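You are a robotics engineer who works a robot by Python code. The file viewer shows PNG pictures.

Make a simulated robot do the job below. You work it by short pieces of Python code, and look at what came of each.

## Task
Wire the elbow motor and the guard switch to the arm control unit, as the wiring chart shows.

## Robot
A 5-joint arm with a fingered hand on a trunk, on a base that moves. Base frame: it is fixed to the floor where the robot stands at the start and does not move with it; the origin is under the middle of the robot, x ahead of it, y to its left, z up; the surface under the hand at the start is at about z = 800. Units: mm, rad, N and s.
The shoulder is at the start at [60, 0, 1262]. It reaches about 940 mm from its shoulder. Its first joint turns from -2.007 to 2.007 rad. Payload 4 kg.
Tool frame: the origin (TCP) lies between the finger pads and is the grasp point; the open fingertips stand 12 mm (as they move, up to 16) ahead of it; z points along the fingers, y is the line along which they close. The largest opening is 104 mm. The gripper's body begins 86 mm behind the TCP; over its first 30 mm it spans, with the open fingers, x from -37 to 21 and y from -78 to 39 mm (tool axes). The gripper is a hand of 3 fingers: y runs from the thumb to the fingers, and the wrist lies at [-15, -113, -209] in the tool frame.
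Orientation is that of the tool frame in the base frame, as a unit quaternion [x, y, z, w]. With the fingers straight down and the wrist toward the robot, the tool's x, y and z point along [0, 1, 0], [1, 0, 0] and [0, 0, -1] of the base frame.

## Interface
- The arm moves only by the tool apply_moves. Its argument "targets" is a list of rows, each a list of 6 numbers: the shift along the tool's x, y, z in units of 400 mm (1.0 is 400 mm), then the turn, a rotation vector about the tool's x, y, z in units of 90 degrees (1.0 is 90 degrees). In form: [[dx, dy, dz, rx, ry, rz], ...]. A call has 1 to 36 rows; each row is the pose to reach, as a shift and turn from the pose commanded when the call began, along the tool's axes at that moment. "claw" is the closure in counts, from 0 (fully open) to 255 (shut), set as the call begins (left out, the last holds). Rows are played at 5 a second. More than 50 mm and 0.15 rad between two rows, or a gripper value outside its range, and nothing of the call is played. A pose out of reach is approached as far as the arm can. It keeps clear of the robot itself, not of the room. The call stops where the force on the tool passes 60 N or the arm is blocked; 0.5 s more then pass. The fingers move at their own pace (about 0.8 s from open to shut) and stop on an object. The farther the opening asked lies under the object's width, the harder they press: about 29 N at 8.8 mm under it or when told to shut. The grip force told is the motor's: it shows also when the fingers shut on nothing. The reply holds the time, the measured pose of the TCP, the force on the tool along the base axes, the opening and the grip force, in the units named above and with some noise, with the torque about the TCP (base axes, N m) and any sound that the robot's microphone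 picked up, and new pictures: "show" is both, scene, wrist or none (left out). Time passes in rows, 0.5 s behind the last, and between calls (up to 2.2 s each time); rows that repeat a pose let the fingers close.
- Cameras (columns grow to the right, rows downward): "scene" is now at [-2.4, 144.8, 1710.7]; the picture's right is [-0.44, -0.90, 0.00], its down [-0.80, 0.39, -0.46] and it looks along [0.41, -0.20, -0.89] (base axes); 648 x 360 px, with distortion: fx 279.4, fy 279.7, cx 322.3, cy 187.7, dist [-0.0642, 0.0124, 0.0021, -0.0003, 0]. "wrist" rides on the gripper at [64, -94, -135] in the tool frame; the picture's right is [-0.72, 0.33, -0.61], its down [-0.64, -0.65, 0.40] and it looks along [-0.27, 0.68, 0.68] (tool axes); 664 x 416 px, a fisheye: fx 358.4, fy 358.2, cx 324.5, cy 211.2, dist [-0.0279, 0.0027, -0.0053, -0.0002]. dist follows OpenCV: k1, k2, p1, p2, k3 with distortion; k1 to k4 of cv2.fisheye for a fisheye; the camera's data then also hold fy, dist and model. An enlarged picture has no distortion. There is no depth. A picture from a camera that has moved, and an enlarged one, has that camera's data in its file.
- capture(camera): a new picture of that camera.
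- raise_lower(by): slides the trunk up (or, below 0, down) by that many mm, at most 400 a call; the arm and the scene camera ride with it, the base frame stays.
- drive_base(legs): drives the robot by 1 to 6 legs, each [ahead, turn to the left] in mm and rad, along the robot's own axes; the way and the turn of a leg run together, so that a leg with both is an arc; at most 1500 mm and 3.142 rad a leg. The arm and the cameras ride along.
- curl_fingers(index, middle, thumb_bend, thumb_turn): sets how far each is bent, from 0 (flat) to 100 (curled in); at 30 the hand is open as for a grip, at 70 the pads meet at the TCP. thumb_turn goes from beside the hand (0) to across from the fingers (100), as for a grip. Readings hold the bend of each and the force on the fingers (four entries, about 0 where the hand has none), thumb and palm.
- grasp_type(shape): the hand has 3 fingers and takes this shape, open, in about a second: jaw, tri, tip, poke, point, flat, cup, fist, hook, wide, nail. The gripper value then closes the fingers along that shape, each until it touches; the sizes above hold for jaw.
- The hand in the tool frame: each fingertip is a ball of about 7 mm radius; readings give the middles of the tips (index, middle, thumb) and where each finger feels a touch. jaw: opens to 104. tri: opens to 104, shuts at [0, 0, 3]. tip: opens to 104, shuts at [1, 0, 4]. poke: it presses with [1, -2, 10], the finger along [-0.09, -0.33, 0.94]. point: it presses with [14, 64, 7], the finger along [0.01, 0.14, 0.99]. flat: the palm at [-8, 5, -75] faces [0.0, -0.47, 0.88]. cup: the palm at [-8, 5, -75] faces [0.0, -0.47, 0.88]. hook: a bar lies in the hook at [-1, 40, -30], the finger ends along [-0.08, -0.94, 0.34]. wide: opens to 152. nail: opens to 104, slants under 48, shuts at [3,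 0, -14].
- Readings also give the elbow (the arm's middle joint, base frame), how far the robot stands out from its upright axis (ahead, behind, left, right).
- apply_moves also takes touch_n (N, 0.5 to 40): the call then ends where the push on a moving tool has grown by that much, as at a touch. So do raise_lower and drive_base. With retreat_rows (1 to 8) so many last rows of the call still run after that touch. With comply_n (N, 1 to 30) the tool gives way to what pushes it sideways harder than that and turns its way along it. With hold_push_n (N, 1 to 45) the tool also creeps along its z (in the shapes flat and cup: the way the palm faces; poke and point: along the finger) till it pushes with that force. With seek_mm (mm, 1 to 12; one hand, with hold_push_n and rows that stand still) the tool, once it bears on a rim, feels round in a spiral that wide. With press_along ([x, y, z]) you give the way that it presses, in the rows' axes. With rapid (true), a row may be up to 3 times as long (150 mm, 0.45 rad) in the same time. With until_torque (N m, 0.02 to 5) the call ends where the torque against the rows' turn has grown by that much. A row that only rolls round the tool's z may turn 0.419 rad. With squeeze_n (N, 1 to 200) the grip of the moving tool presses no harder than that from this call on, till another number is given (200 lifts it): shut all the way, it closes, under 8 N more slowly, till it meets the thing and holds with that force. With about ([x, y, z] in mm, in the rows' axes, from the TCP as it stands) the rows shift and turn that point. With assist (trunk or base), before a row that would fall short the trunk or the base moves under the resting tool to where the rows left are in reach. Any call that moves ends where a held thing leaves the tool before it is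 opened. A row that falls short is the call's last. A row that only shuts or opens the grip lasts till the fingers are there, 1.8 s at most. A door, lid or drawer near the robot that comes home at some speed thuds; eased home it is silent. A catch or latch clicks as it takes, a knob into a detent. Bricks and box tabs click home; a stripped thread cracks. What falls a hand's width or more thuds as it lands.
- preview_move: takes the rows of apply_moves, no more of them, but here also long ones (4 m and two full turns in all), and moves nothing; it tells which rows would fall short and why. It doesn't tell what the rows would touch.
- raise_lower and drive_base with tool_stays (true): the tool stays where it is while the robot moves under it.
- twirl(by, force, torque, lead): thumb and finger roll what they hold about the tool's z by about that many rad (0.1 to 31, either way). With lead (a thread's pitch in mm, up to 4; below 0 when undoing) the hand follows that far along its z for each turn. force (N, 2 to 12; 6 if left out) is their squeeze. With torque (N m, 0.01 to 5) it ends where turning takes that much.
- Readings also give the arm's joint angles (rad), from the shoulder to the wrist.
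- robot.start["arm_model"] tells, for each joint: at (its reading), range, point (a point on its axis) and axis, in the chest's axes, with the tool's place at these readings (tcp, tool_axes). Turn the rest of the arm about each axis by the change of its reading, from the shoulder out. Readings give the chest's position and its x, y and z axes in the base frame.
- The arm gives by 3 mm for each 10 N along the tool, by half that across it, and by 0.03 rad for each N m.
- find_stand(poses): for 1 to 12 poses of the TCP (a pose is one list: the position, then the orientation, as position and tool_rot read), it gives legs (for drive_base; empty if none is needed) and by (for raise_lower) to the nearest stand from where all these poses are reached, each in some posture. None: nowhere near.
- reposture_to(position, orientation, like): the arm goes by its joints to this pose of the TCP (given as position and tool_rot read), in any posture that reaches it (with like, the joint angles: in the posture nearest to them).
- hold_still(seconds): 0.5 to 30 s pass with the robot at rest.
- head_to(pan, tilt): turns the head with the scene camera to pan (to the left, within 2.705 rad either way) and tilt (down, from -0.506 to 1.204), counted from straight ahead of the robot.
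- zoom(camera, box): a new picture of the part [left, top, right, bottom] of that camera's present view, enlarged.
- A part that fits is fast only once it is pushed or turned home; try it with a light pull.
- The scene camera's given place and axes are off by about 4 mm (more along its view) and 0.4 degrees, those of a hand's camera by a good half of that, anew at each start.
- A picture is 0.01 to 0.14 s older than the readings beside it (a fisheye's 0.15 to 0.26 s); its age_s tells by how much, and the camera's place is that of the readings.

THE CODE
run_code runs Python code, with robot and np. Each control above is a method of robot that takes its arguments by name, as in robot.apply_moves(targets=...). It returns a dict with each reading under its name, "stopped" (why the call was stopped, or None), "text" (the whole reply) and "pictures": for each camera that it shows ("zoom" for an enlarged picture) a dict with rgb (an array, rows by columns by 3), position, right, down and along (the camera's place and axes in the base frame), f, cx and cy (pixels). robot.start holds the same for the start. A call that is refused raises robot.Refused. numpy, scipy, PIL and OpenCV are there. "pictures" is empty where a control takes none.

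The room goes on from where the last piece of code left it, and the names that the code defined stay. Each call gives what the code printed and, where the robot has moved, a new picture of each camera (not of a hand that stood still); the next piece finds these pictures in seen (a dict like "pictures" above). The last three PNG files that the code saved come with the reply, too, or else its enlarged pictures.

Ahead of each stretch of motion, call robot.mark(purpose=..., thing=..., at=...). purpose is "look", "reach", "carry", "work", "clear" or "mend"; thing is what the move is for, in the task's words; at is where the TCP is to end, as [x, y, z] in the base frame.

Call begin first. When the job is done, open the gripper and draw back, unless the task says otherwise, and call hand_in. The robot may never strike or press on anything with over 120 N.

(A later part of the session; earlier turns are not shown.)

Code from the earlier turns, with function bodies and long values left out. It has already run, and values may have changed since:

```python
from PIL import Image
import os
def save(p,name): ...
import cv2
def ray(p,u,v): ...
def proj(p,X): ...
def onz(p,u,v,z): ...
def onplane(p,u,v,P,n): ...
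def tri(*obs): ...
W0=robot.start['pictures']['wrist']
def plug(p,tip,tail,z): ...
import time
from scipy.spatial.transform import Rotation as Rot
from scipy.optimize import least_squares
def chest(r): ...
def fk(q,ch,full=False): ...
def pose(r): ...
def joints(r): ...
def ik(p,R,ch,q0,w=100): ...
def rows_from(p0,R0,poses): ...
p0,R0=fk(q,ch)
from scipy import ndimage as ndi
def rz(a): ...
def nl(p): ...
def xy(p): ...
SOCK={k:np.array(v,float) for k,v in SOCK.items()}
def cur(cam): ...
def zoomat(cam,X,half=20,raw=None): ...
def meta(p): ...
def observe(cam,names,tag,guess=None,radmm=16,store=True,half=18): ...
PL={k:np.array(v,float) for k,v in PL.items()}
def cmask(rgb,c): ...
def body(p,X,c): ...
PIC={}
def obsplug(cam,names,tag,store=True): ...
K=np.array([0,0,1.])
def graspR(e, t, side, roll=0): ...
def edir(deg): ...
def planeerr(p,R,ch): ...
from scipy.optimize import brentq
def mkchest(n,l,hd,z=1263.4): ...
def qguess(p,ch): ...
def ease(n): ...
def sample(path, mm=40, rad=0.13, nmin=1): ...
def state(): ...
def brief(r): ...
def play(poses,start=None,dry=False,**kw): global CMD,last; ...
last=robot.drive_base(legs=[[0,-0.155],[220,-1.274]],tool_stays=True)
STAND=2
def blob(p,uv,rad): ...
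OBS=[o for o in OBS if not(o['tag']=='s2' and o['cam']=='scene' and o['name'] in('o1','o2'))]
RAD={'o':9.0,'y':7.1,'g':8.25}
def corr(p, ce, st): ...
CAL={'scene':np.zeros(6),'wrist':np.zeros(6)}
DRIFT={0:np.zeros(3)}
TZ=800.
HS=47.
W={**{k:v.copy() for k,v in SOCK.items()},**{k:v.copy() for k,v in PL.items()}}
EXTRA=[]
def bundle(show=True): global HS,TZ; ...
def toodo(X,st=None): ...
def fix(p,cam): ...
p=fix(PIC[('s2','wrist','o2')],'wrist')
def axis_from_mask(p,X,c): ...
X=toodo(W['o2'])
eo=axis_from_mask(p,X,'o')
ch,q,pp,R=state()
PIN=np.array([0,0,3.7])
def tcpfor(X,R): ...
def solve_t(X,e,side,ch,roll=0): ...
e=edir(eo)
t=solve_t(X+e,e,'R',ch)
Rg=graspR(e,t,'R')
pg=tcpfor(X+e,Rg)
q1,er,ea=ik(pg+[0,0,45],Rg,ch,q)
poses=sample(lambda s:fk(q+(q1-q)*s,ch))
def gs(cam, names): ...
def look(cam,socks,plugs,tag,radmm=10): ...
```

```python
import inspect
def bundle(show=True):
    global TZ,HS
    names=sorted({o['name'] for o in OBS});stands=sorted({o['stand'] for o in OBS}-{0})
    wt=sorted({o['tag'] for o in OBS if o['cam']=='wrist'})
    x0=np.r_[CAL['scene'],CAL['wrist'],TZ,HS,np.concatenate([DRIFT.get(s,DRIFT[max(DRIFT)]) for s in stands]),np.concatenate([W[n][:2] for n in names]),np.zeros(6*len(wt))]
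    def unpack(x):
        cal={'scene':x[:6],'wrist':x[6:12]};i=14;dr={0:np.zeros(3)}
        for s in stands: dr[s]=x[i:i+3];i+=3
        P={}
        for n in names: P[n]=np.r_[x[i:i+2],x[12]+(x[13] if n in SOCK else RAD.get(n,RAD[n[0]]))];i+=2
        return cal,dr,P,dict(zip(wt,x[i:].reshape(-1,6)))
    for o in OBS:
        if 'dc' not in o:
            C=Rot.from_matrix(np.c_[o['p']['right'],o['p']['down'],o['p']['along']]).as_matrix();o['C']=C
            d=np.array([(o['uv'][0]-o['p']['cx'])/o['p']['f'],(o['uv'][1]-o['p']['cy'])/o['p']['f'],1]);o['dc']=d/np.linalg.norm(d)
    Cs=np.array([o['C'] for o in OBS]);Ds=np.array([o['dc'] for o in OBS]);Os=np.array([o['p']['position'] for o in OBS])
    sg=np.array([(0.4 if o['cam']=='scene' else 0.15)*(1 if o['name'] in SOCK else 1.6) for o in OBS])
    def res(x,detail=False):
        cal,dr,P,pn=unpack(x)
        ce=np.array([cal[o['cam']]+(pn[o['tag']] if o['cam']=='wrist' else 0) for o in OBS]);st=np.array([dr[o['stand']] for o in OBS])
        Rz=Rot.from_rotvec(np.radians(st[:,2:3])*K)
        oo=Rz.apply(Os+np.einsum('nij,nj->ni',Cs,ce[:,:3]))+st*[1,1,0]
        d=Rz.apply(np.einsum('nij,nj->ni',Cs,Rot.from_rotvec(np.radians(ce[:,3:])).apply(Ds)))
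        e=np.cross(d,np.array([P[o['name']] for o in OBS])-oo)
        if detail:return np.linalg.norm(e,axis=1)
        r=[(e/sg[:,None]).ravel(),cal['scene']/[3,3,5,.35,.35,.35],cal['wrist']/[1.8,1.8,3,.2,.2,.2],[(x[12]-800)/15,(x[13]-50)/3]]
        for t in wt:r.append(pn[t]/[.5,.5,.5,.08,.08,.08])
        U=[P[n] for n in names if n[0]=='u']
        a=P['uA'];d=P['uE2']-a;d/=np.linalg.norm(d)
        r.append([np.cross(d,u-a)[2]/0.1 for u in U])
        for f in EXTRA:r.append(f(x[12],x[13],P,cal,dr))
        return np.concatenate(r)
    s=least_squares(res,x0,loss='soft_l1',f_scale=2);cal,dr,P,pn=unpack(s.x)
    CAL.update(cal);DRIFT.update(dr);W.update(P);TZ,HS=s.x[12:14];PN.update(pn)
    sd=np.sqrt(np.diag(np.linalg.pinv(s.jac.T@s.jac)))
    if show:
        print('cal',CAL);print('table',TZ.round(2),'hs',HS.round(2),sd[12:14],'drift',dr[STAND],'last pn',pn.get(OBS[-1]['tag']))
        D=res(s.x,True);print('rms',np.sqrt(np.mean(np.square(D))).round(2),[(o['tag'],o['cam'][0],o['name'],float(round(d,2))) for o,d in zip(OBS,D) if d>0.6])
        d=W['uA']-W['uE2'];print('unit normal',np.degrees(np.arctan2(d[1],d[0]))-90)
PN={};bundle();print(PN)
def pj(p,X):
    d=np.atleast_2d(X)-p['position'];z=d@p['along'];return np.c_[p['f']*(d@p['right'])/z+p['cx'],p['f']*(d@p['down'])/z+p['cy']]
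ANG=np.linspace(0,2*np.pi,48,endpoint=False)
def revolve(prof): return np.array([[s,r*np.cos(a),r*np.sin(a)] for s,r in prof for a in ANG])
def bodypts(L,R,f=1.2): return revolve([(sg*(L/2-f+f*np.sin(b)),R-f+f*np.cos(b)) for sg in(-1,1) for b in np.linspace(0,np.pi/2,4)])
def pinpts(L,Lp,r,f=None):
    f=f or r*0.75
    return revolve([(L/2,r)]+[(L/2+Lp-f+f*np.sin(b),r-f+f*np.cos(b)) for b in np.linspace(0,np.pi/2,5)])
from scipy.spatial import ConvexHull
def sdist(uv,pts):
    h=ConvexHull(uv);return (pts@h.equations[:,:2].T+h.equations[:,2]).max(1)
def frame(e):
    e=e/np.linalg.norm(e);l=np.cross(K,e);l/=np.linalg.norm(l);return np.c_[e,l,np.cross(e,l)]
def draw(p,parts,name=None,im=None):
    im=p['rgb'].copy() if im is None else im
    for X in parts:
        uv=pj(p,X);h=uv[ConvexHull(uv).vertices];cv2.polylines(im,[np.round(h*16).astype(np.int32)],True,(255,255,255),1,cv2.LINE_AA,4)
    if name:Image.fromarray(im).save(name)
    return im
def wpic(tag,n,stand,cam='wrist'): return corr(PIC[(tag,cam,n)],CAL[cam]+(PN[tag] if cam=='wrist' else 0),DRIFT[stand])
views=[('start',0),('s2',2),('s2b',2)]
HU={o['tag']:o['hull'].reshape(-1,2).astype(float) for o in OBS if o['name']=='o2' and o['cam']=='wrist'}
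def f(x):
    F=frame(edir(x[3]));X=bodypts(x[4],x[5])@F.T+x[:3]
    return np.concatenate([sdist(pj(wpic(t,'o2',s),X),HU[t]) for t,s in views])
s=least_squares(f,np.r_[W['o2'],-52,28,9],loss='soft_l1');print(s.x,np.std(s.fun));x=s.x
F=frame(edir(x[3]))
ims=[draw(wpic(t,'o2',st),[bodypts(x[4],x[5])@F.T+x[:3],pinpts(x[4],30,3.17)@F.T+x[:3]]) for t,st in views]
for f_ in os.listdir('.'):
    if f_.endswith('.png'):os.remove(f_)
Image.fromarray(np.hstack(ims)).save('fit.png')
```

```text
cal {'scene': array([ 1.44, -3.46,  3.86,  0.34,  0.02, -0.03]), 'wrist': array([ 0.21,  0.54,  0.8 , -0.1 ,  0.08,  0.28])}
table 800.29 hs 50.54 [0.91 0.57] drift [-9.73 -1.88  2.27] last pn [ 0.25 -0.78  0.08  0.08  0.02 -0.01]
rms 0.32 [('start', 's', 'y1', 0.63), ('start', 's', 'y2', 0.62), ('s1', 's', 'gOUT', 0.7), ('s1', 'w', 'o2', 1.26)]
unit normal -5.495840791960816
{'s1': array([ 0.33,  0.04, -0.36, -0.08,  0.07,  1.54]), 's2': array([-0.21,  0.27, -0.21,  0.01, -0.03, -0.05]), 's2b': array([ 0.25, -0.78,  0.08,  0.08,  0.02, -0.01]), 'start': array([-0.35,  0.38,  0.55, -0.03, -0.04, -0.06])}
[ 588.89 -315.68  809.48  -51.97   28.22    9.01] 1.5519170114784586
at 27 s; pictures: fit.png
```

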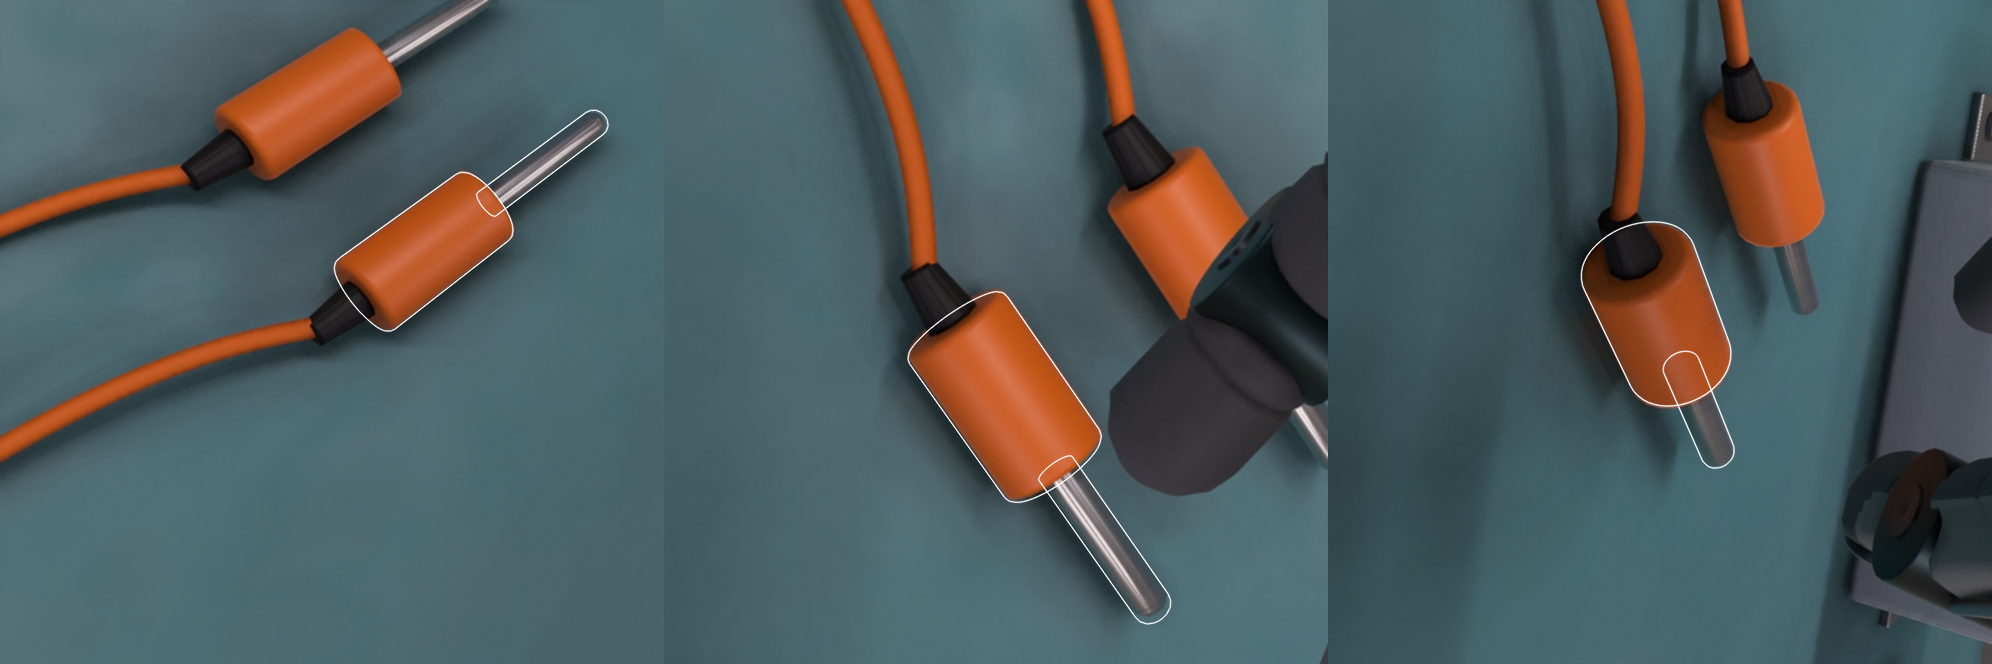

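```python
import re,ast
OBS=[o for o in OBS if not(o['tag']=='s1' and o['name']=='mPOW')];bundle()
def cmdpose():
    # commanded pose, from the fingertip places that preview_move reports for long rows
    tips=np.array(last['fingertips']);A=[];B=[]
    for d in ([1500.3,0,0],[-1500.6,0,0],[0,1500.2,0],[0,-1500.7,0],[0,0,1500.4],[0,0,-1500.9]):
        tx=robot.preview_move(targets=[list(np.r_[np.array(d)/400,0,0,0])])['text']
        B.append(ast.literal_eval(re.search(r'\(base frame\): (\[\[.*?\]\])',tx).group(1)));A.append(tips+d)
    A=np.vstack(A);B=np.vstack(B);R=Rot.align_vectors(B-B.mean(0),A-A.mean(0))[0].as_matrix()
    return B.mean(0)-R@A.mean(0),R
def rvd(A,B): return np.degrees(Rot.from_matrix(A@B.T).as_rotvec())
c=cmdpose();ch,q,p,R=state();print('meas-cmd',p-c[0],rvd(R,c[1]),'fk-cmd',fk(q,ch)[0]-c[0],rvd(fk(q,ch)[1],c[1]))
raw=cur('wrist');C=np.c_[raw['right'],raw['down'],raw['along']];print(R.T@(raw['position']-p),R.T@C)
print(last['time_s'])
```

```text
cal {'scene': array([ 1.01, -3.71,  3.4 ,  0.35,  0.02, -0.02]), 'wrist': array([ 0.6 ,  0.1 ,  1.27, -0.07,  0.02,  0.34])}
table 800.18 hs 50.6 [0.91 0.57] drift [-9.37 -2.45  2.28] last pn [ 0.19 -0.69  0.11  0.07  0.01 -0.02]
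rms 0.25 [('s1', 's', 'gOUT', 0.65)]
unit normal -5.524752226087827
Traceback (most recent call last):
  File "code25", line 13, in <module>
    c=cmdpose();ch,q,p,R=state();print('meas-cmd',p-c[0],rvd(R,c[1]),'fk-cmd',fk(q,ch)[0]-c[0],rvd(fk(q,ch)[1],c[1]))
  File "code25", line 8, in cmdpose
    tx=robot.preview_move(targets=[list(np.r_[np.array(d)/400,0,0,0])])['text']
       ~~~~~~~~~~~~~~~~~~^^^^^^^^^^^^^^^^^^^^^^^^^^^^^^^^^^^^^^^^^^^^^^
Refused: 3.75075 is not a number from -3.75 to 3.75
at 27 s; pictures: none, as the robot has not moved
```

```python
def cmdpose():
    tips=np.array(last['fingertips']);A=[];B=[]
    for d in ([1400.3,0,0],[-1400.6,0,0],[0,1400.2,0],[0,-1400.7,0],[0,0,1400.4],[0,0,-1400.9]):
        tx=robot.preview_move(targets=[list(np.r_[np.array(d)/400,0,0,0])])['text']
        B.append(ast.literal_eval(re.search(r'\(base frame\): (\[\[.*?\]\])',tx).group(1)));A.append(tips+d)
    A=np.vstack(A);B=np.vstack(B);R=Rot.align_vectors(B-B.mean(0),A-A.mean(0))[0].as_matrix()
    return B.mean(0)-R@A.mean(0),R
def rvd(A,B): return np.degrees(Rot.from_matrix(A@B.T).as_rotvec())
t0=time.time();c=cmdpose();print(time.time()-t0);ch,q,p,R=state();print('meas-cmd',p-c[0],rvd(R,c[1]),'fk-cmd',fk(q,ch)[0]-c[0],rvd(fk(q,ch)[1],c[1]))
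r=robot.capture(camera='wrist');raw=r['pictures']['wrist'];C=np.c_[raw['right'],raw['down'],raw['along']];print(R.T@(raw['position']-p),R.T@C)
print(r['time_s'],r['position'],r['tool_rot'],raw['position'])
R0=pose(robot.start)[1];print(R0.T@(W0['position']-pose(robot.start)[0]),R0.T@np.c_[W0['right'],W0['down'],W0['along']])
```

```text
5.642000913619995
meas-cmd [-0.93  0.32  0.47] [ 0.13  0.03 -0.37] fk-cmd [-0.52 -2.01  0.64] [ 0.04  0.04 -0.29]
[  63.73  -94.77 -133.38] [[-0.72 -0.64 -0.27]
 [ 0.33 -0.65  0.68]
 [-0.62  0.4   0.68]]
Traceback (most recent call last):
  File "code26", line 12, in <module>
    print(r['time_s'],r['position'],r['tool_rot'],raw['position'])
          ~^^^^^^^^^^
KeyError: 'time_s'
at 27 s; pictures: scene, wrist
```

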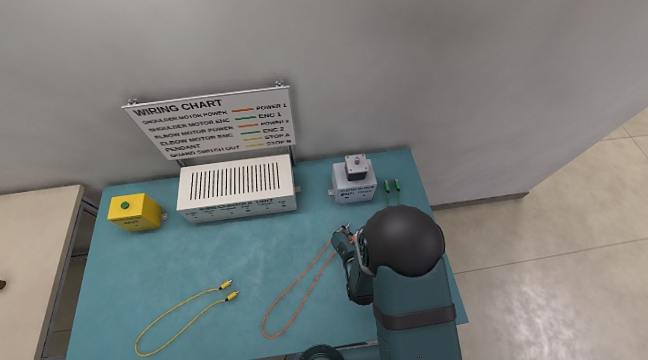

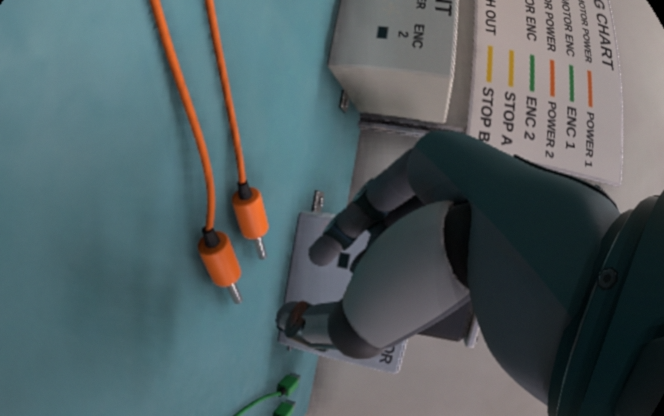

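```python
np.set_printoptions(precision=3)
R0=pose(robot.start)[1];print(R0.T@(W0['position']-pose(robot.start)[0]),R0.T@np.c_[W0['right'],W0['down'],W0['along']])
for tag,pos,quat in [('s1',[571.9,-298.4,961.],None),('s2',[563.6,-330.3,958.3],[0.318,0.893,-0.3,-0.108]),('s2b',last['position'],last['tool_rot'])]:
    o=[o for o in OBS if o['tag']==tag and o['cam']=='wrist'][0]
    CW=R0.T@np.c_[W0['right'],W0['down'],W0['along']]
    Rt=o['C']@CW.T
    print(tag,o['p']['position'],Rt.T@(o['p']['position']-pos), None if quat is None else rvd(Rt,Rot.from_quat(quat).as_matrix()))
print(raw['position'],last['tool_rot'],last['position'],last['chest position'],last['robot x, y, heading'])
np.set_printoptions(precision=2)
```

```text
[  63.729  -94.412 -136.104] [[-0.719 -0.641 -0.27 ]
 [ 0.325 -0.653  0.684]
 [-0.614  0.404  0.678]]
s1 [ 523.2 -257.  1125. ] [  63.505  -94.428 -134.283] None
s2 [ 517.2 -285.8 1124.2] [  64.78   -96.201 -134.925] [ 0.055  0.101 -0.134]
s2b [ 423.4 -273.2  911.3] [  63.506  -94.903 -133.386] [-0.2    0.012 -0.014]
[ 423.4 -273.2  911.3] [0.424, 0.817, -0.179, 0.348] [581.8, -333.1, 864.9] [104.9, -181.0, 1262.8] [104.9, -179.4, -1.73]
at 27 s; pictures: none, as the robot has not moved
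```

```python
CW=Rot.from_matrix(R0.T@np.c_[W0['right'],W0['down'],W0['along']]).as_matrix();CP=np.array([63.8,-94.4,-135.])
def camtool(raw=None,pn=None):
    raw=raw or cur('wrist')
    if pn is not None: raw=corr(raw,pn,np.zeros(3))
    R=Rot.from_matrix(np.c_[raw['right'],raw['down'],raw['along']]).as_matrix()@CW.T
    return raw['position']-R@CP,R
def intool(p):
    # a wrist picture with its (calibrated) camera given in the tool frame
    q=dict(p);q['position']=CP.copy();q['right'],q['down'],q['along']=CW.T;return fix(q,'wrist')
SPH=np.array([[np.cos(a)*np.cos(b),np.sin(a)*np.cos(b),np.sin(b)] for a in ANG for b in np.linspace(-1.5,1.5,21)])
def wz(box): return robot.zoom(camera='wrist',box=box)['pictures']['zoom']
def clean():
    for f_ in os.listdir('.'):
        if f_.endswith('.png'):os.remove(f_)
p=wz([255,215,385,345]);tips=np.array(last['fingertips']);clean()
draw(intool(p),[tips[0]+7*SPH,tips[2]+7*SPH],'tips.png');print(camtool(),camtool(pn=PN['s2b'])[0])
```

```text
(array([ 582.18, -334.51,  864.  ]), array([[-0.4 ,  0.82,  0.42],
       [ 0.57,  0.58, -0.59],
       [-0.72,  0.  , -0.69]])) [ 582.5  -333.61  864.02]
at 27 s; pictures: tips.png
```

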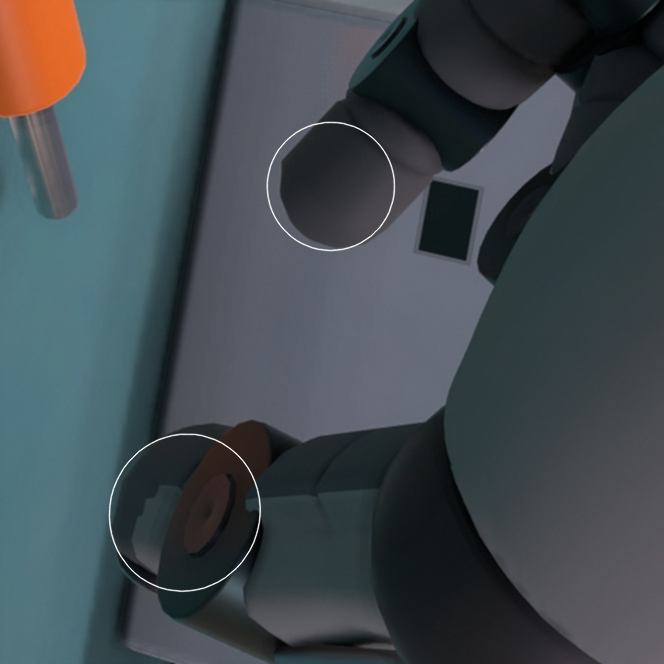

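```python
OBS.append(dict(cam='wrist',name='mENC',p=meta(p),uv=np.array([449.5,220.6]),stand=2,tag='s2b'));bundle()
PIN=np.array([-0.15,-1.0,3.6])
ch,q,_,_=state();cp=camtool(pn=PN['s2b'])
X=toodo(W['o2']);e=edir(-52-DRIFT[2][2]);t=solve_t(X+e,e,'R',ch);Rg=graspR(e,t,'R');pg=tcpfor(X+e,Rg);print(X,np.degrees(t),pg,rvd(Rg,cp[1]))
def line(a,b):
    rv=Rot.from_matrix(b[1]@a[1].T).as_rotvec()
    return lambda s:(a[0]+(b[0]-a[0])*s,Rot.from_rotvec(rv*s).as_matrix()@a[1])
poses=[(pg+[0,0,h],Rg) for h in (38,26,17,10,5,2,0)]
robot.mark(purpose='reach',thing='orange lead, first plug',at=list(pg))
play(poses,start=cp,claw=197,touch_n=3)
p=wz([245,215,375,345]);clean();save(p,'g.png');print(camtool()[0])
```

```text
cal {'scene': array([ 1.02, -3.59,  3.45,  0.36,  0.03, -0.02]), 'wrist': array([ 0.54,  0.19,  1.45, -0.06,  0.02,  0.37])}
table 800.06 hs 50.68 [0.89 0.41] drift [-9.37 -2.57  2.29] last pn [ 0.15 -0.7   0.19  0.1   0.   -0.01]
rms 0.25 [('s1', 's', 'gOUT', 0.65)]
unit normal -5.524501494819063
[ 586.24 -336.8   809.06] 46.602063146407865 [ 586.05 -334.82  811.42] [-0.34 -0.21  0.42]
pos [ 586.4 -332.6  816.1] F [0.6, 0.4, 0.0] T [0.0, -0.01, 0.0] w 22.5 gf 0.0 stopped stopped in row 7: the force on the tool changed by as much as was asked; the commanded pose now lies on the row's line, as far along as the tool got
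  tips [[-0.2, 18.9, 3.6], [-9.1, -3.3, -47.3], [-0.2, -20.5, 3.0]] ff [0.0, 0.0, 0.0, 0.0, 0.0, 0.0] q [-90.8  72.6 115.8 -65.3 -60.6]
  > joints allow a turn about the tool's z of: [0.0, 0.0]
  > stopped in row 7: the force on the tool changed by as much as was asked; the commanded pose now lies on the row's line, as far along as the tool got
  err [0.35 2.22 4.68] [-0.15 -0.06  0.08] 7 rows
[ 586.63 -333.88  815.62]
at 30 s; pictures: scene, wrist, g.png
```

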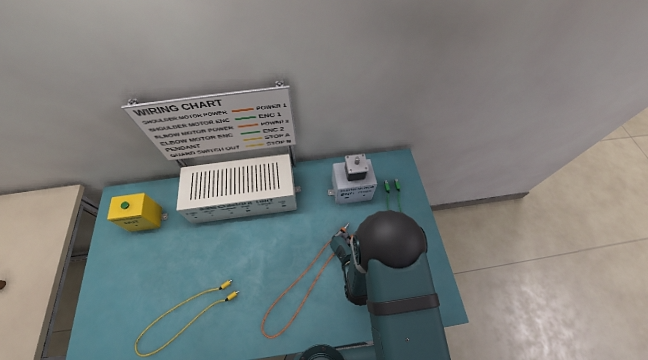

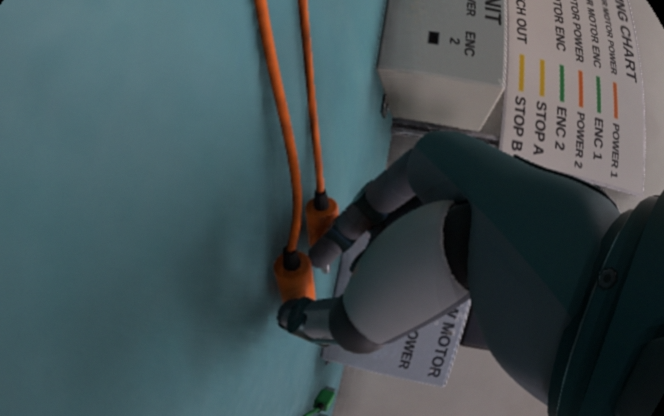

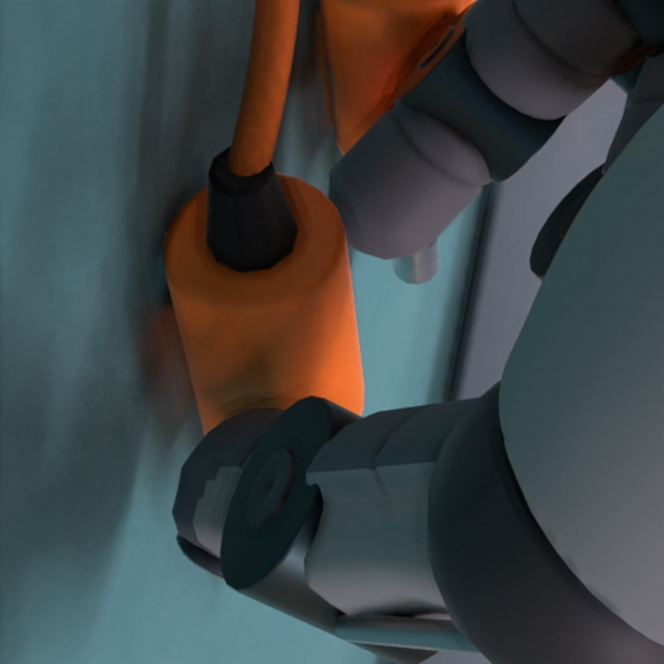

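```python
print(last['text'])
DIM={'o':(28.2,9.0,30.,3.17)}
def plugparts(X,e,c):
    L,R,Lp,r=DIM[c];F=frame(e);return [bodypts(L,R)@F.T+X,pinpts(L,Lp,r)@F.T+X]
p=wz([255,185,385,335]);pf=fix(p,'wrist');clean()
im=draw(pf,plugparts(toodo(W['o2']),e,'o')+plugparts(toodo(W['o1']),e,'o'));tips=np.array(last['fingertips'])
im=draw(intool(p),[tips[0]+7*SPH,tips[2]+7*SPH],'a.png',im)
ps=zoomat('scene',toodo(W['o2']),30);draw(fix(ps,'scene'),plugparts(toodo(W['o2']),e,'o')+plugparts(toodo(W['o1']),e,'o'),'b.png')
cp=camtool();print([(cp[0]+cp[1]@t_-toodo(W['o2']))@frame(e) for t_ in tips])
```

```text
time_s: 30.2
position: [586.4, -332.6, 816.1]
tool_rot: [0.418, 0.817, -0.181, 0.353]
ft_force: [0.6, 0.4, 0.0]
ft_torque: [0.0, -0.01, 0.0]
grip_width: 22.5
grip_force: 0.0
shape: tip
bend: [61.0, 93.0, 62.0, 100.0]
finger forces: [0.0, 0.0, 0.0, 0.0, 0.0, 0.0]
fingertips: [[-0.2, 18.9, 3.6], [-9.1, -3.3, -47.3], [-0.2, -20.5, 3.0]]
joint angles: [-1.585, 1.267, 0.0, 2.021, 0.0, -1.14, -1.058]
elbow: [426.5, -287.9, 1327.1]
joints allow a turn about the tool's z of: [0.0, 0.0]
trunk travel left (down, up): [-775.0, 215.0]
robot x, y, heading: [104.9, -179.4, -1.73]
stands out: [286.0, 286.0, 529.0, 326.0]
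chest position: [104.8, -181.0, 1262.8]
chest axes: [[-0.1583, -0.9874, 0.0], [0.9874, -0.1583, -0.0001], [0.0001, 0.0, 1.0]]
head pan, tilt: [1.449, 1.1]
stopped in row 7: the force on the tool changed by as much as was asked; the commanded pose now lies on the row's line, as far along as the tool got
[array([ 0.6 , 20.92,  4.24]), array([-30.37,  -1.3 ,  45.59]), array([  0.21, -18.48,   4.66])]
at 30 s; pictures: a.png, b.png
```

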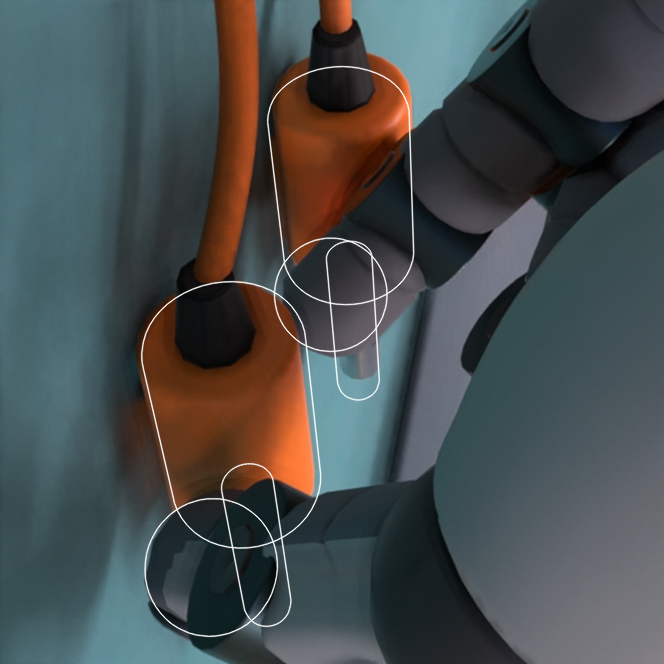

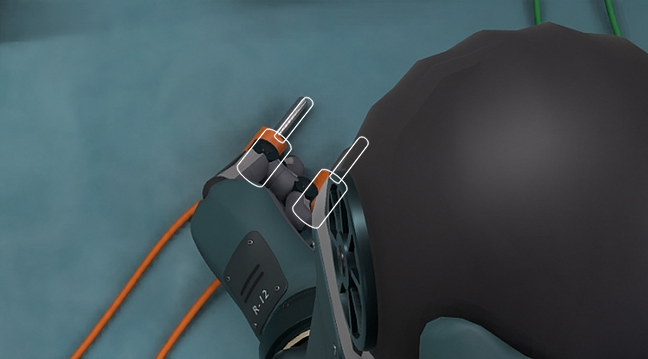

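```python
cp=camtool();F=frame(e)
tg=cp[0]+F@[0.6,-1.6,-4.4]
robot.mark(purpose='reach',thing='orange lead, first plug',at=list(tg))
play([(cp[0]+F@[0.3,-1.6,-2],cp[1]),(tg,cp[1])],start=cp)
cp=camtool();print([(cp[0]+cp[1]@t_-toodo(W['o2']))@F for t_ in np.array(last['fingertips'])[[0,2]]])
if abs(last['ft_force'][2])<4:
    play([cp,cp],start=cp,claw=255)
p=wz([255,215,365,325]);PG0=p;pf=fix(p,'wrist');clean()
im=draw(pf,plugparts(toodo(W['o2']),e,'o'));tips=np.array(last['fingertips'])
im=draw(intool(p),[tips[0]+7*SPH,tips[2]+7*SPH],'a.png',im)
cp=camtool();print([(cp[0]+cp[1]@t_-toodo(W['o2']))@F for t_ in tips[[0,2]]])
```

```text
pos [ 586.2 -335.9  812. ] F [-0.2, -0.3, 0.0] T [0.03, -0.05, -0.01] w 22.5 gf 0.0 stopped None
  tips [[-0.2, 18.9, 3.6], [-9.1, -3.3, -47.3], [-0.2, -20.5, 3.0]] ff [0.0, 0.1, 0.0, 0.0, 0.0, 0.1] q [-90.6  73.5 115.3 -65.6 -60.7]
  > joints allow a turn about the tool's z of: [0.0, 0.0]
  err [ 0.52 -0.59  0.78] [-0.    0.16 -0.14] 2 rows
[array([-0.4 , 19.26,  0.12]), array([ -0.93, -20.14,   0.69])]
pos [ 586.4 -335.8  812.2] F [0.9, 1.6, -0.2] T [0.0, -0.03, 0.02] w 13.3 gf 28.9 stopped None
  tips [[-0.1, 13.5, 2.8], [-7.8, -3.6, -53.3], [0.2, -11.5, 2.5]] ff [27.7, 0.0, 0.1, 0.0, 27.6, 0.0] q [-90.6  73.5 115.3 -65.6 -60.7]
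  > mean force: [0.11, 0.0, 0.24]
  > touch: [[0.3, 9.9, 3.1], -, [0.0, -8.6, 3.0]]
  > joints allow a turn about the tool's z of: [0.0, 0.0]
  err [ 1.72 -1.82  0.63] [-0.08 -0.12 -0.01] 2 rows
[array([-0.93, 13.89,  0.64]), array([ -1.41, -11.1 ,   0.72])]
at 33 s; pictures: scene, wrist, a.png
```

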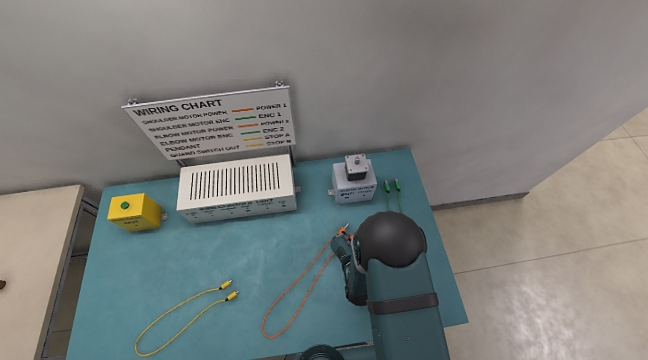

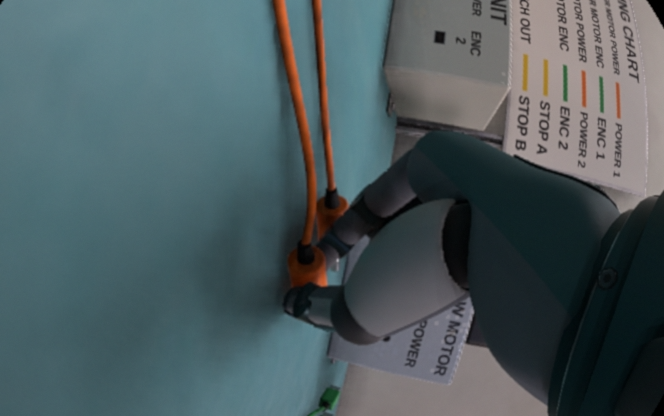

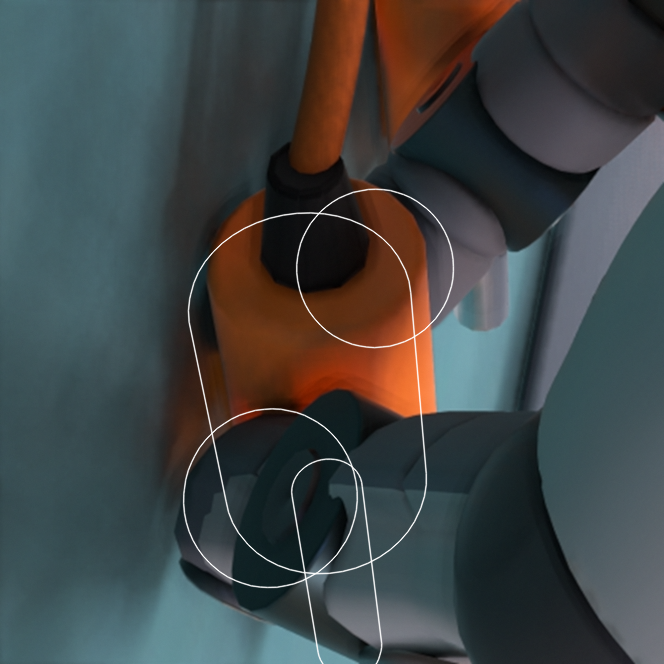

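```python
def eins(): return edir(-5.52-DRIFT[STAND][2])
def align(a,b):
    v=np.cross(a,b);s=np.linalg.norm(v);return np.eye(3) if s<1e-9 else Rot.from_rotvec(v/s*np.arctan2(s,a@b)).as_matrix()
def roundpose(X,e,Xh,eh,ch,Rnear,span=0.9):
    # tool pose that puts the held round plug's middle at X along e; the roll about e is what the arm allows
    Ra=align(Rnear@eh,e)@Rnear
    def P(r): R=Rot.from_rotvec(e*r).as_matrix()@Ra;return X-R@Xh,R
    return P(brentq(lambda r:planeerr(*P(r),ch),-span,span))
def onman(p,R,ch,q): 
    qq=ik(p,R,ch,q)[0];return fk(qq,ch)[1],qq
def jpath(a,b,ch,q,bump=None):
    # orientation by joints, position on a straight line plus a bump; kept on what the arm can do
    qa=ik(*a,ch,q)[0];qb,er,ea=ik(*b,ch,qa)
    if er>0.3 or np.linalg.norm(ea)>0.6:print('end pose off',er,ea)
    def f(s):
        qq=qa+(qb-qa)*s;p=a[0]+(b[0]-a[0])*s+(bump(s) if bump else 0)
        if s>=1:return b
        return p,onman(p,fk(qq,ch)[1],ch,qq)[0]
    return f,qb
cp=camtool();ch,q,_,_=state()
eh=cp[1].T@e;eh[1]=0;eh/=np.linalg.norm(eh);Xh=np.array([0.1,0.65,3.0])+1.2*eh;print(eh)
S=toodo(W['mPOW']);E=eins()
b=roundpose(S-(14.1+30+22)*E,E,Xh,eh,ch,graspR(E,t,'R',-0.9))
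def via(a,b,ch,q,up=20,frac=0.25):
    # lift first, then turn and travel
    f,qb=jpath((a[0]+[0,0,up],a[1]),b,ch,q)
    def g(s):
        s2=np.clip((s-frac*0.4)/(1-frac*0.4),0,1);p,R=f(s2*s2*(3-2*s2)*0.5+s2*0.5);k=np.clip(s/frac,0,1)
        return p-[0,0,up*(1-k)**2],R
    return g,qb
g,qb=via(cp,b,ch,q,up=30);print(np.degrees(qb))
poses=sample(g,mm=25,rad=0.12)
for p_,R_ in poses:print((p_-[0,0,800]).round(),((p_+R_@(Xh+44*eh)-S)@frame(E)).round(),round(np.degrees(planeerr(p_,R_,ch)),2))
play(poses,start=cp,dry=True)
```

```text
[-0.69  0.    0.73]
[ -85.57   63.87  105.4   -25.05 -129.64]
[ 585. -334.   24.] [-102.   35.  -29.] 0.0
[ 589. -339.   41.] [-96.  31. -11.] 0.0
[ 594. -347.   43.] [-88.  27.  -7.] 0.0
[ 600. -354.   44.] [-80.  23.  -4.] 0.0
[ 605. -361.   46.] [-71.  19.  -2.] 0.0
[ 611. -369.   47.] [-63.  16.  -1.] 0.0
[ 616. -376.   48.] [-55.  13.   0.] 0.0
[ 622. -384.   49.] [-47.  10.   1.] 0.0
[ 627. -391.   50.] [-40.   7.   1.] 0.0
[ 633. -398.   51.] [-32.   4.   1.] 0.0
[ 638. -406.   52.] [-25.   1.   0.] 0.0
[ 641. -410.   53.] [-22.   0.   0.] 0.0
12 rows; every row is in reach
fingertips at the last pose, as now bent (base frame): [[645.0, -404.0, 842.0], [613.0, -376.0, 884.0], [643.0, -420.0, 862.0]]
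at 33 s; pictures: scene, wrist
```

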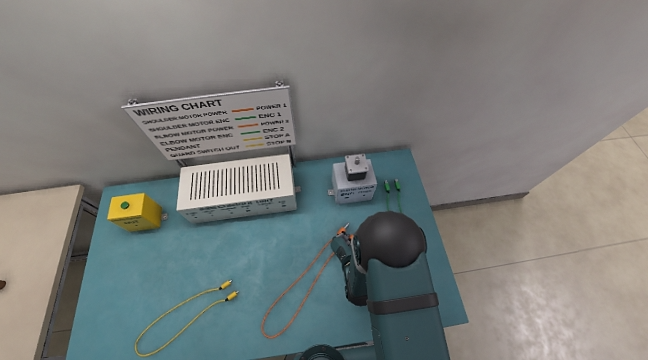

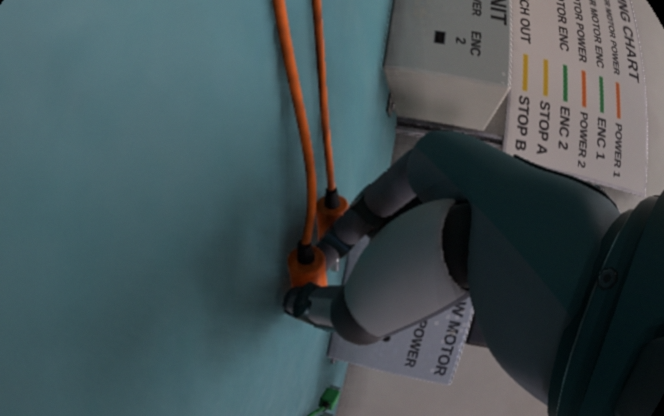

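```python
robot.mark(purpose='carry',thing='orange lead, first plug, to the motor POWER socket',at=list(b[0]))
play(poses,start=cp)
clean();p=wz([255,215,365,325]);PG1=p
tips=np.array(last['fingertips']);draw(intool(p),[(X_ ) for X_ in plugparts(Xh,eh,'o')],'a.png')
cp=camtool();Xw=cp[0]+cp[1]@Xh
ps=zoomat('scene',Xw+30*E,22);draw(fix(ps,'scene'),plugparts(Xw,cp[1]@eh,'o')+[S+SPH*3.5],'b.png')
```

```text
pos [ 641.5 -410.5  854.9] F [-0.5, 0.6, 0.1] T [-0.02, -0.05, -0.01] w 13.1 gf 28.5 stopped None
  tips [[-0.1, 13.5, 2.8], [-7.9, -2.8, -58.4], [0.2, -11.5, 2.5]] ff [27.8, 0.0, 0.0, 0.1, 27.5, 0.1] q [ -85.4   63.5  105.3  -24.5 -130. ]
  > touch: [[0.2, 10.0, 2.9], -, [0.4, -8.6, 3.0]]
  > joints allow a turn about the tool's z of: [0.0, 0.0]
  err [ 0.34 -0.96  2.34] [-0.12  0.09  0.08] 12 rows
at 35 s; pictures: scene, wrist, a.png, b.png
```

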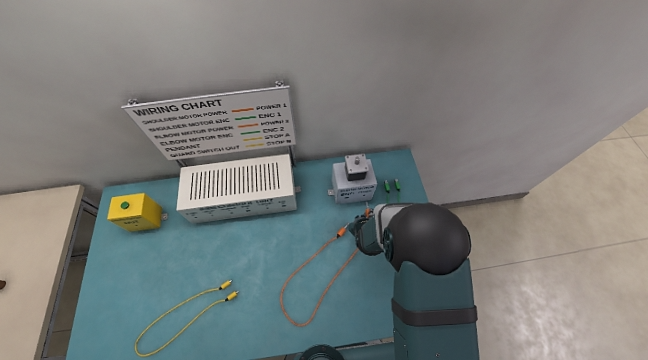

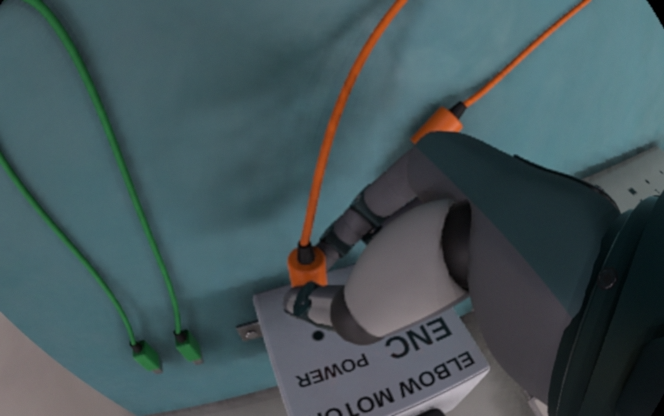

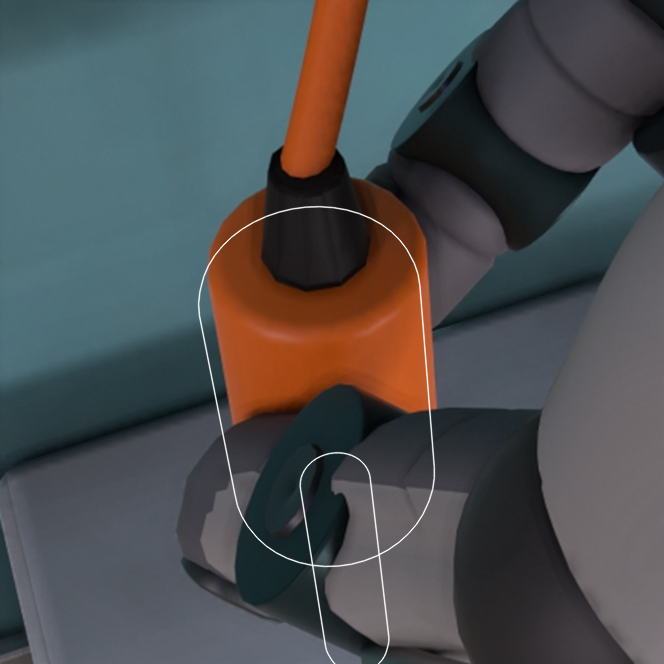

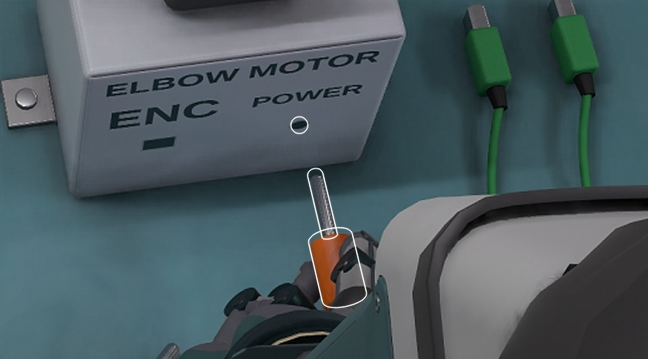

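```python
look('wrist',['mPOW'],['g1','g2'],'s2c',radmm=7);bundle()
def contour(p,X,c,step=4):
    s=p['f']/np.linalg.norm(X-p['position']);m=cmask(p['rgb'],c).astype(np.uint8);k=int(0.6*s)|1
    m=cv2.morphologyEx(m,cv2.MORPH_OPEN,cv2.getStructuringElement(cv2.MORPH_ELLIPSE,(k,k)))
    lab,n=ndi.label(m);uv=pj(p,X)[0];best=None
    for i in range(1,n+1):
        mm=lab==i
        if cv2.distanceTransform(mm.astype(np.uint8),cv2.DIST_L2,3).max()<2.9*s:continue
        d=np.min(np.linalg.norm(np.argwhere(mm)[:,::-1]-uv,axis=1))
        if best is None or d<best[0]:best=(d,mm)
    cs=max(cv2.findContours(best[1].astype(np.uint8),cv2.RETR_EXTERNAL,cv2.CHAIN_APPROX_NONE)[0],key=len).reshape(-1,2).astype(float)
    H=ConvexHull(cs);keep=(cs@H.equations[:,:2].T+H.equations[:,2]).max(1)>-1.2
    return cs[keep][::step],s
def fithand(pw,Xh,eh,c,scene=None,show='a.png'):
    pt=intool(pw);cw,s=contour(pt,Xh,c);L,Rr,Lp,r=DIM[c];B=bodypts(L,Rr)
    tc=[np.array(v) for v in TOUCH];mid=(tc[0]+tc[1])/2;pl=(tc[0]-tc[1])/np.linalg.norm(tc[0]-tc[1])
    def un(x):
        ee=eh+x[3]*np.array([0,1.,0])+x[4]*np.cross(eh,[0,1.,0]);return x[:3],ee/np.linalg.norm(ee)
    def f(x):
        X,ee=un(x);Fm=np.c_[ee,np.cross(np.cross(ee,[0,1.,0]),ee),np.cross(ee,[0,1.,0])];Fm/=np.linalg.norm(Fm,axis=0)
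        d=sdist(pj(pt,B@Fm.T+X),cw)/s
        rr=[np.sign(d)*np.sqrt(np.log1p((d/0.15)**2))*0.4,[(X+ee*((mid-X)@ee)-mid)[1]/0.4,(ee@pl)/0.03]]
        if scene: 
            ps,uv,cp=scene;tip=cp[0]+cp[1]@(X+ee*(L/2+Lp-r));rr.append((pj(ps,tip)[0]-uv)/(ps['f']/np.linalg.norm(tip-ps['position']))/0.5)
        return np.concatenate(rr)
    best=min((least_squares(f,np.r_[Xh+k*eh,0,0]) for k in(-4,-2,0,2,4)),key=lambda z:z.cost);X,ee=un(best.x)
    im=draw(pt,plugparts(X,ee,c))
    for u in cw:cv2.circle(im,tuple(int(v) for v in u),1,(0,0,255),-1)
    if show:Image.fromarray(im).save(show)
    print('Xh',X,'eh',ee,'t',np.degrees(np.arctan2(ee[2],abs(ee[0]))).round(2),'tip',X+ee*(L/2+Lp),'axis off pinch',(X+ee*((mid-X)@ee)-mid),'cost',best.cost.round(1))
    return X,ee
def touches():
    ln=[l for l in last['text'].split('\n') if l.startswith('touch')][0];v=re.findall(r'\[([-\d., ]+)\]',ln);return [np.array([float(a) for a in x.split(',')]) for x in (v[0],v[-1])]
TOUCH=touches();clean()
fithand(PG0,Xh,eh,'o',show=None)
Xh1,eh1=fithand(PG1,Xh,eh,'o')
cp=camtool(pn=PN['s2c']);Xw=cp[0]+cp[1]@Xh1;S=toodo(W['mPOW']);E=eins()
ps=zoomat('scene',Xw+40*E,12);draw(fix(ps,'scene'),plugparts(Xw,cp[1]@eh1,'o')+[S+SPH*3.5],'b.png')
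print('tip',(Xw+44.1*cp[1]@eh1-S)@frame(E),'dir',np.degrees((cp[1]@eh1)@frame(E)))
```

```text
mPOW [340.6 290.4] off mm [ 0.4 -1.7] area mm2 46.5 1.0
g1 [392.3 273.5] [ 732.81 -522.75  809.48] rect mm [29.7  23.95]
g2 [406.2 266.7] [ 727.87 -561.99  809.66] rect mm [34.02 29.4 ]
cal {'scene': array([ 1.18, -2.91,  3.66,  0.36,  0.01, -0.03]), 'wrist': array([ 0.36,  0.71,  1.55,  0.  , -0.05,  0.37])}
table 799.8 hs 50.14 [0.85 0.34] drift [-9.04 -2.32  2.28] last pn [-0.05  0.25 -0.27 -0.02 -0.    0.06]
rms 0.22 []
unit normal -5.509174042370759
Xh [1.32 0.87 1.56] eh [-0.67 -0.01  0.74] t 47.78 tip [-28.31   0.37  34.21] axis off pinch [-0.13  0.15 -0.12] cost 12.8
Xh [0.97 1.3  1.91] eh [-0.67 -0.02  0.74] t 47.82 tip [-28.63   0.54  34.58] axis off pinch [-0.15  0.58 -0.13] cost 8.4
tip [-24.04  -2.28   2.24] dir [57.27 -1.57 -0.08]
at 35 s; pictures: a.png, b.png
```

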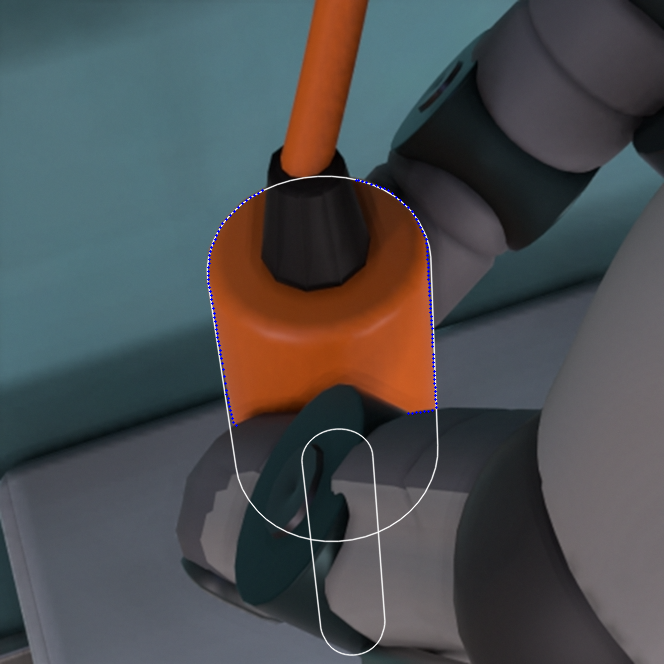

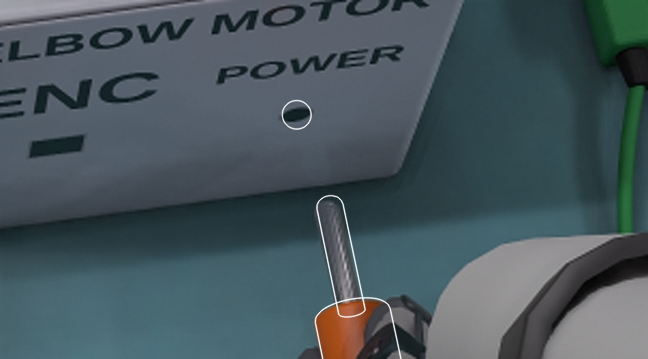

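```python
Xh,eh=Xh1,eh1
def tippose(depth,S,E,c,ch,Rnear,off=(0,0)):
    L,Rr,Lp,r=DIM[c];F=frame(E)
    return roundpose(S+F@[depth-Lp-L/2,off[0],off[1]],E,Xh,eh,ch,Rnear,0.5)
def tiprel(cp,S,E,c):
    L,Rr,Lp,r=DIM[c];F=frame(E);print('tip rel',(cp[0]+cp[1]@(Xh+eh*(L/2+Lp))-S)@F,'dir',np.degrees((cp[1]@eh)@F)[1:])
ch,q,_,_=state()
poses=[tippose(d,S,E,'o',ch,cp[1]) for d in(-17,-9,-4)]
robot.mark(purpose='carry',thing='orange lead, first plug, to the motor POWER socket',at=list(poses[-1][0]))
play(poses,start=cp)
cp=camtool();tiprel(cp,S,E,'o');clean()
p=wz([255,235,375,355]);draw(fix(p,'wrist'),plugparts(cp[0]+cp[1]@Xh,cp[1]@eh,'o')+[S+SPH*3.5],'a.png')
ps=zoomat('scene',S,12);draw(fix(ps,'scene'),plugparts(cp[0]+cp[1]@Xh,cp[1]@eh,'o')+[S+SPH*3.5],'b.png');
```

```text
pos [ 662.9 -412.8  851.7] F [0.3, -0.2, -0.5] T [0.03, -0.01, 0.02] w 13.1 gf 29.1 stopped None
  tips [[-0.1, 13.5, 2.8], [-7.9, -2.8, -58.4], [0.2, -11.5, 2.5]] ff [27.8, 0.0, 0.0, 0.0, 27.5, 0.0] q [ -85.7   65.2  101.1  -22.5 -131.5]
  > touch: [[-0.1, 10.3, 2.6], -, [0.0, -7.9, 3.4]]
  > joints allow a turn about the tool's z of: [0.0, 0.0]
  err [ 1.62 -0.09 -0.5 ] [-0.08 -0.37  0.01] 3 rows
tip rel [-2.8  -0.27  0.17] dir [0.06 0.42]
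at 36 s; pictures: scene, wrist, a.png, b.png
```

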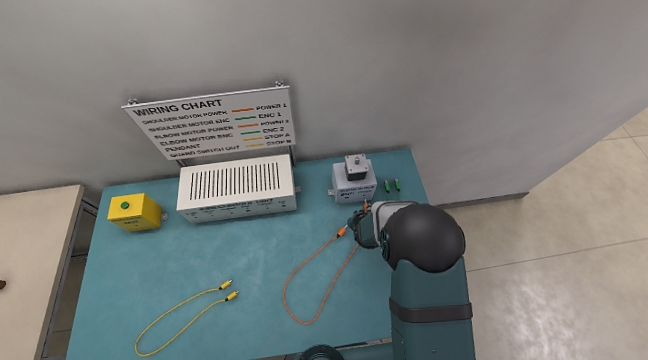

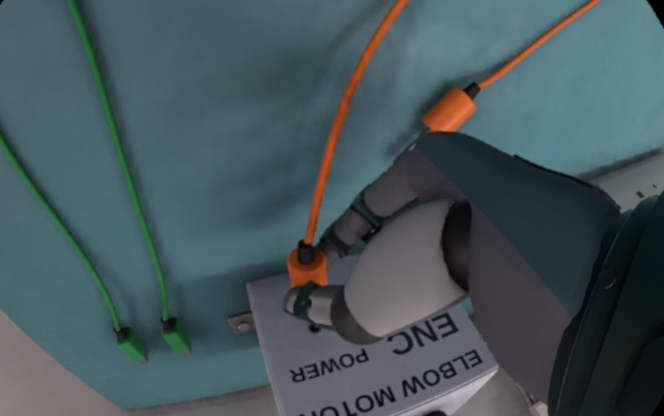

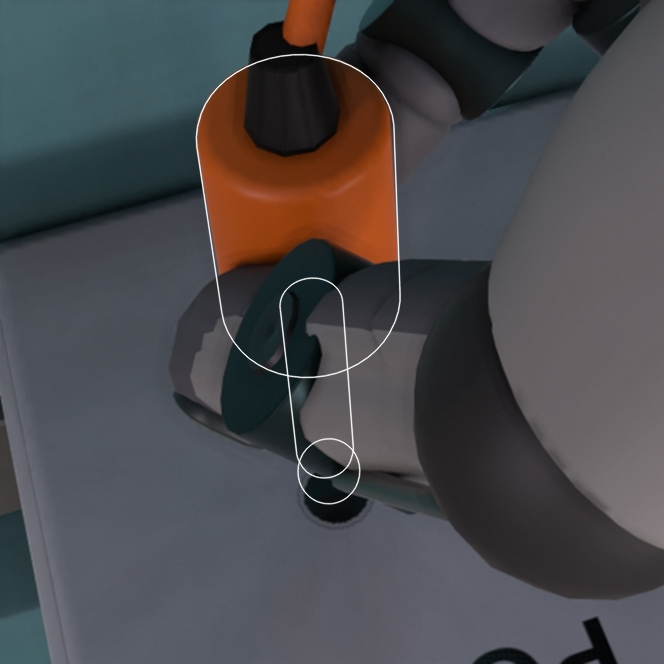

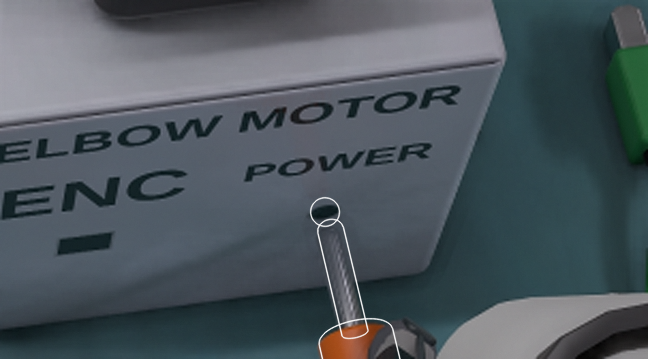

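```python
o=[o for o in OBS if o['tag']=='s2c' and o['name']=='mPOW'][0]
print(o['uv'],pj(fix(o['p'],'wrist'),S),o['p']['position'],o['p']['f'])
p2=wz([255,235,375,355]);print(p['position'],p2['position'],p['age_s'],p2['age_s'],np.abs(p['rgb'].astype(int)-p2['rgb']).mean())
clean();draw(fix(p2,'wrist'),[S+SPH*3.5],'a.png')
p3=wz([110,300,210,380]);g=toodo(W['g1']);draw(fix(p3,'wrist'),[g+SPH*1,toodo(W['g2'])+SPH*1],'b.png')
print(body(fix(p3,'wrist'),g,'g')[1],pj(fix(p3,'wrist'),g))
print(S,p2['position']-S)
```

```text
[340.61 290.36] [[339.48 295.9 ]] [ 498.  -412.9  957.4] 2214.9
[ 518.5 -417.6  954.4] [ 518.5 -417.6  954.4] 0.25 0.25 1.295059001064499
[469.26 262.34] [[460.9 248.6]]
[ 709.55 -420.13  849.94] [-191.05    2.53  104.46]
at 36 s; pictures: a.png, b.png
```

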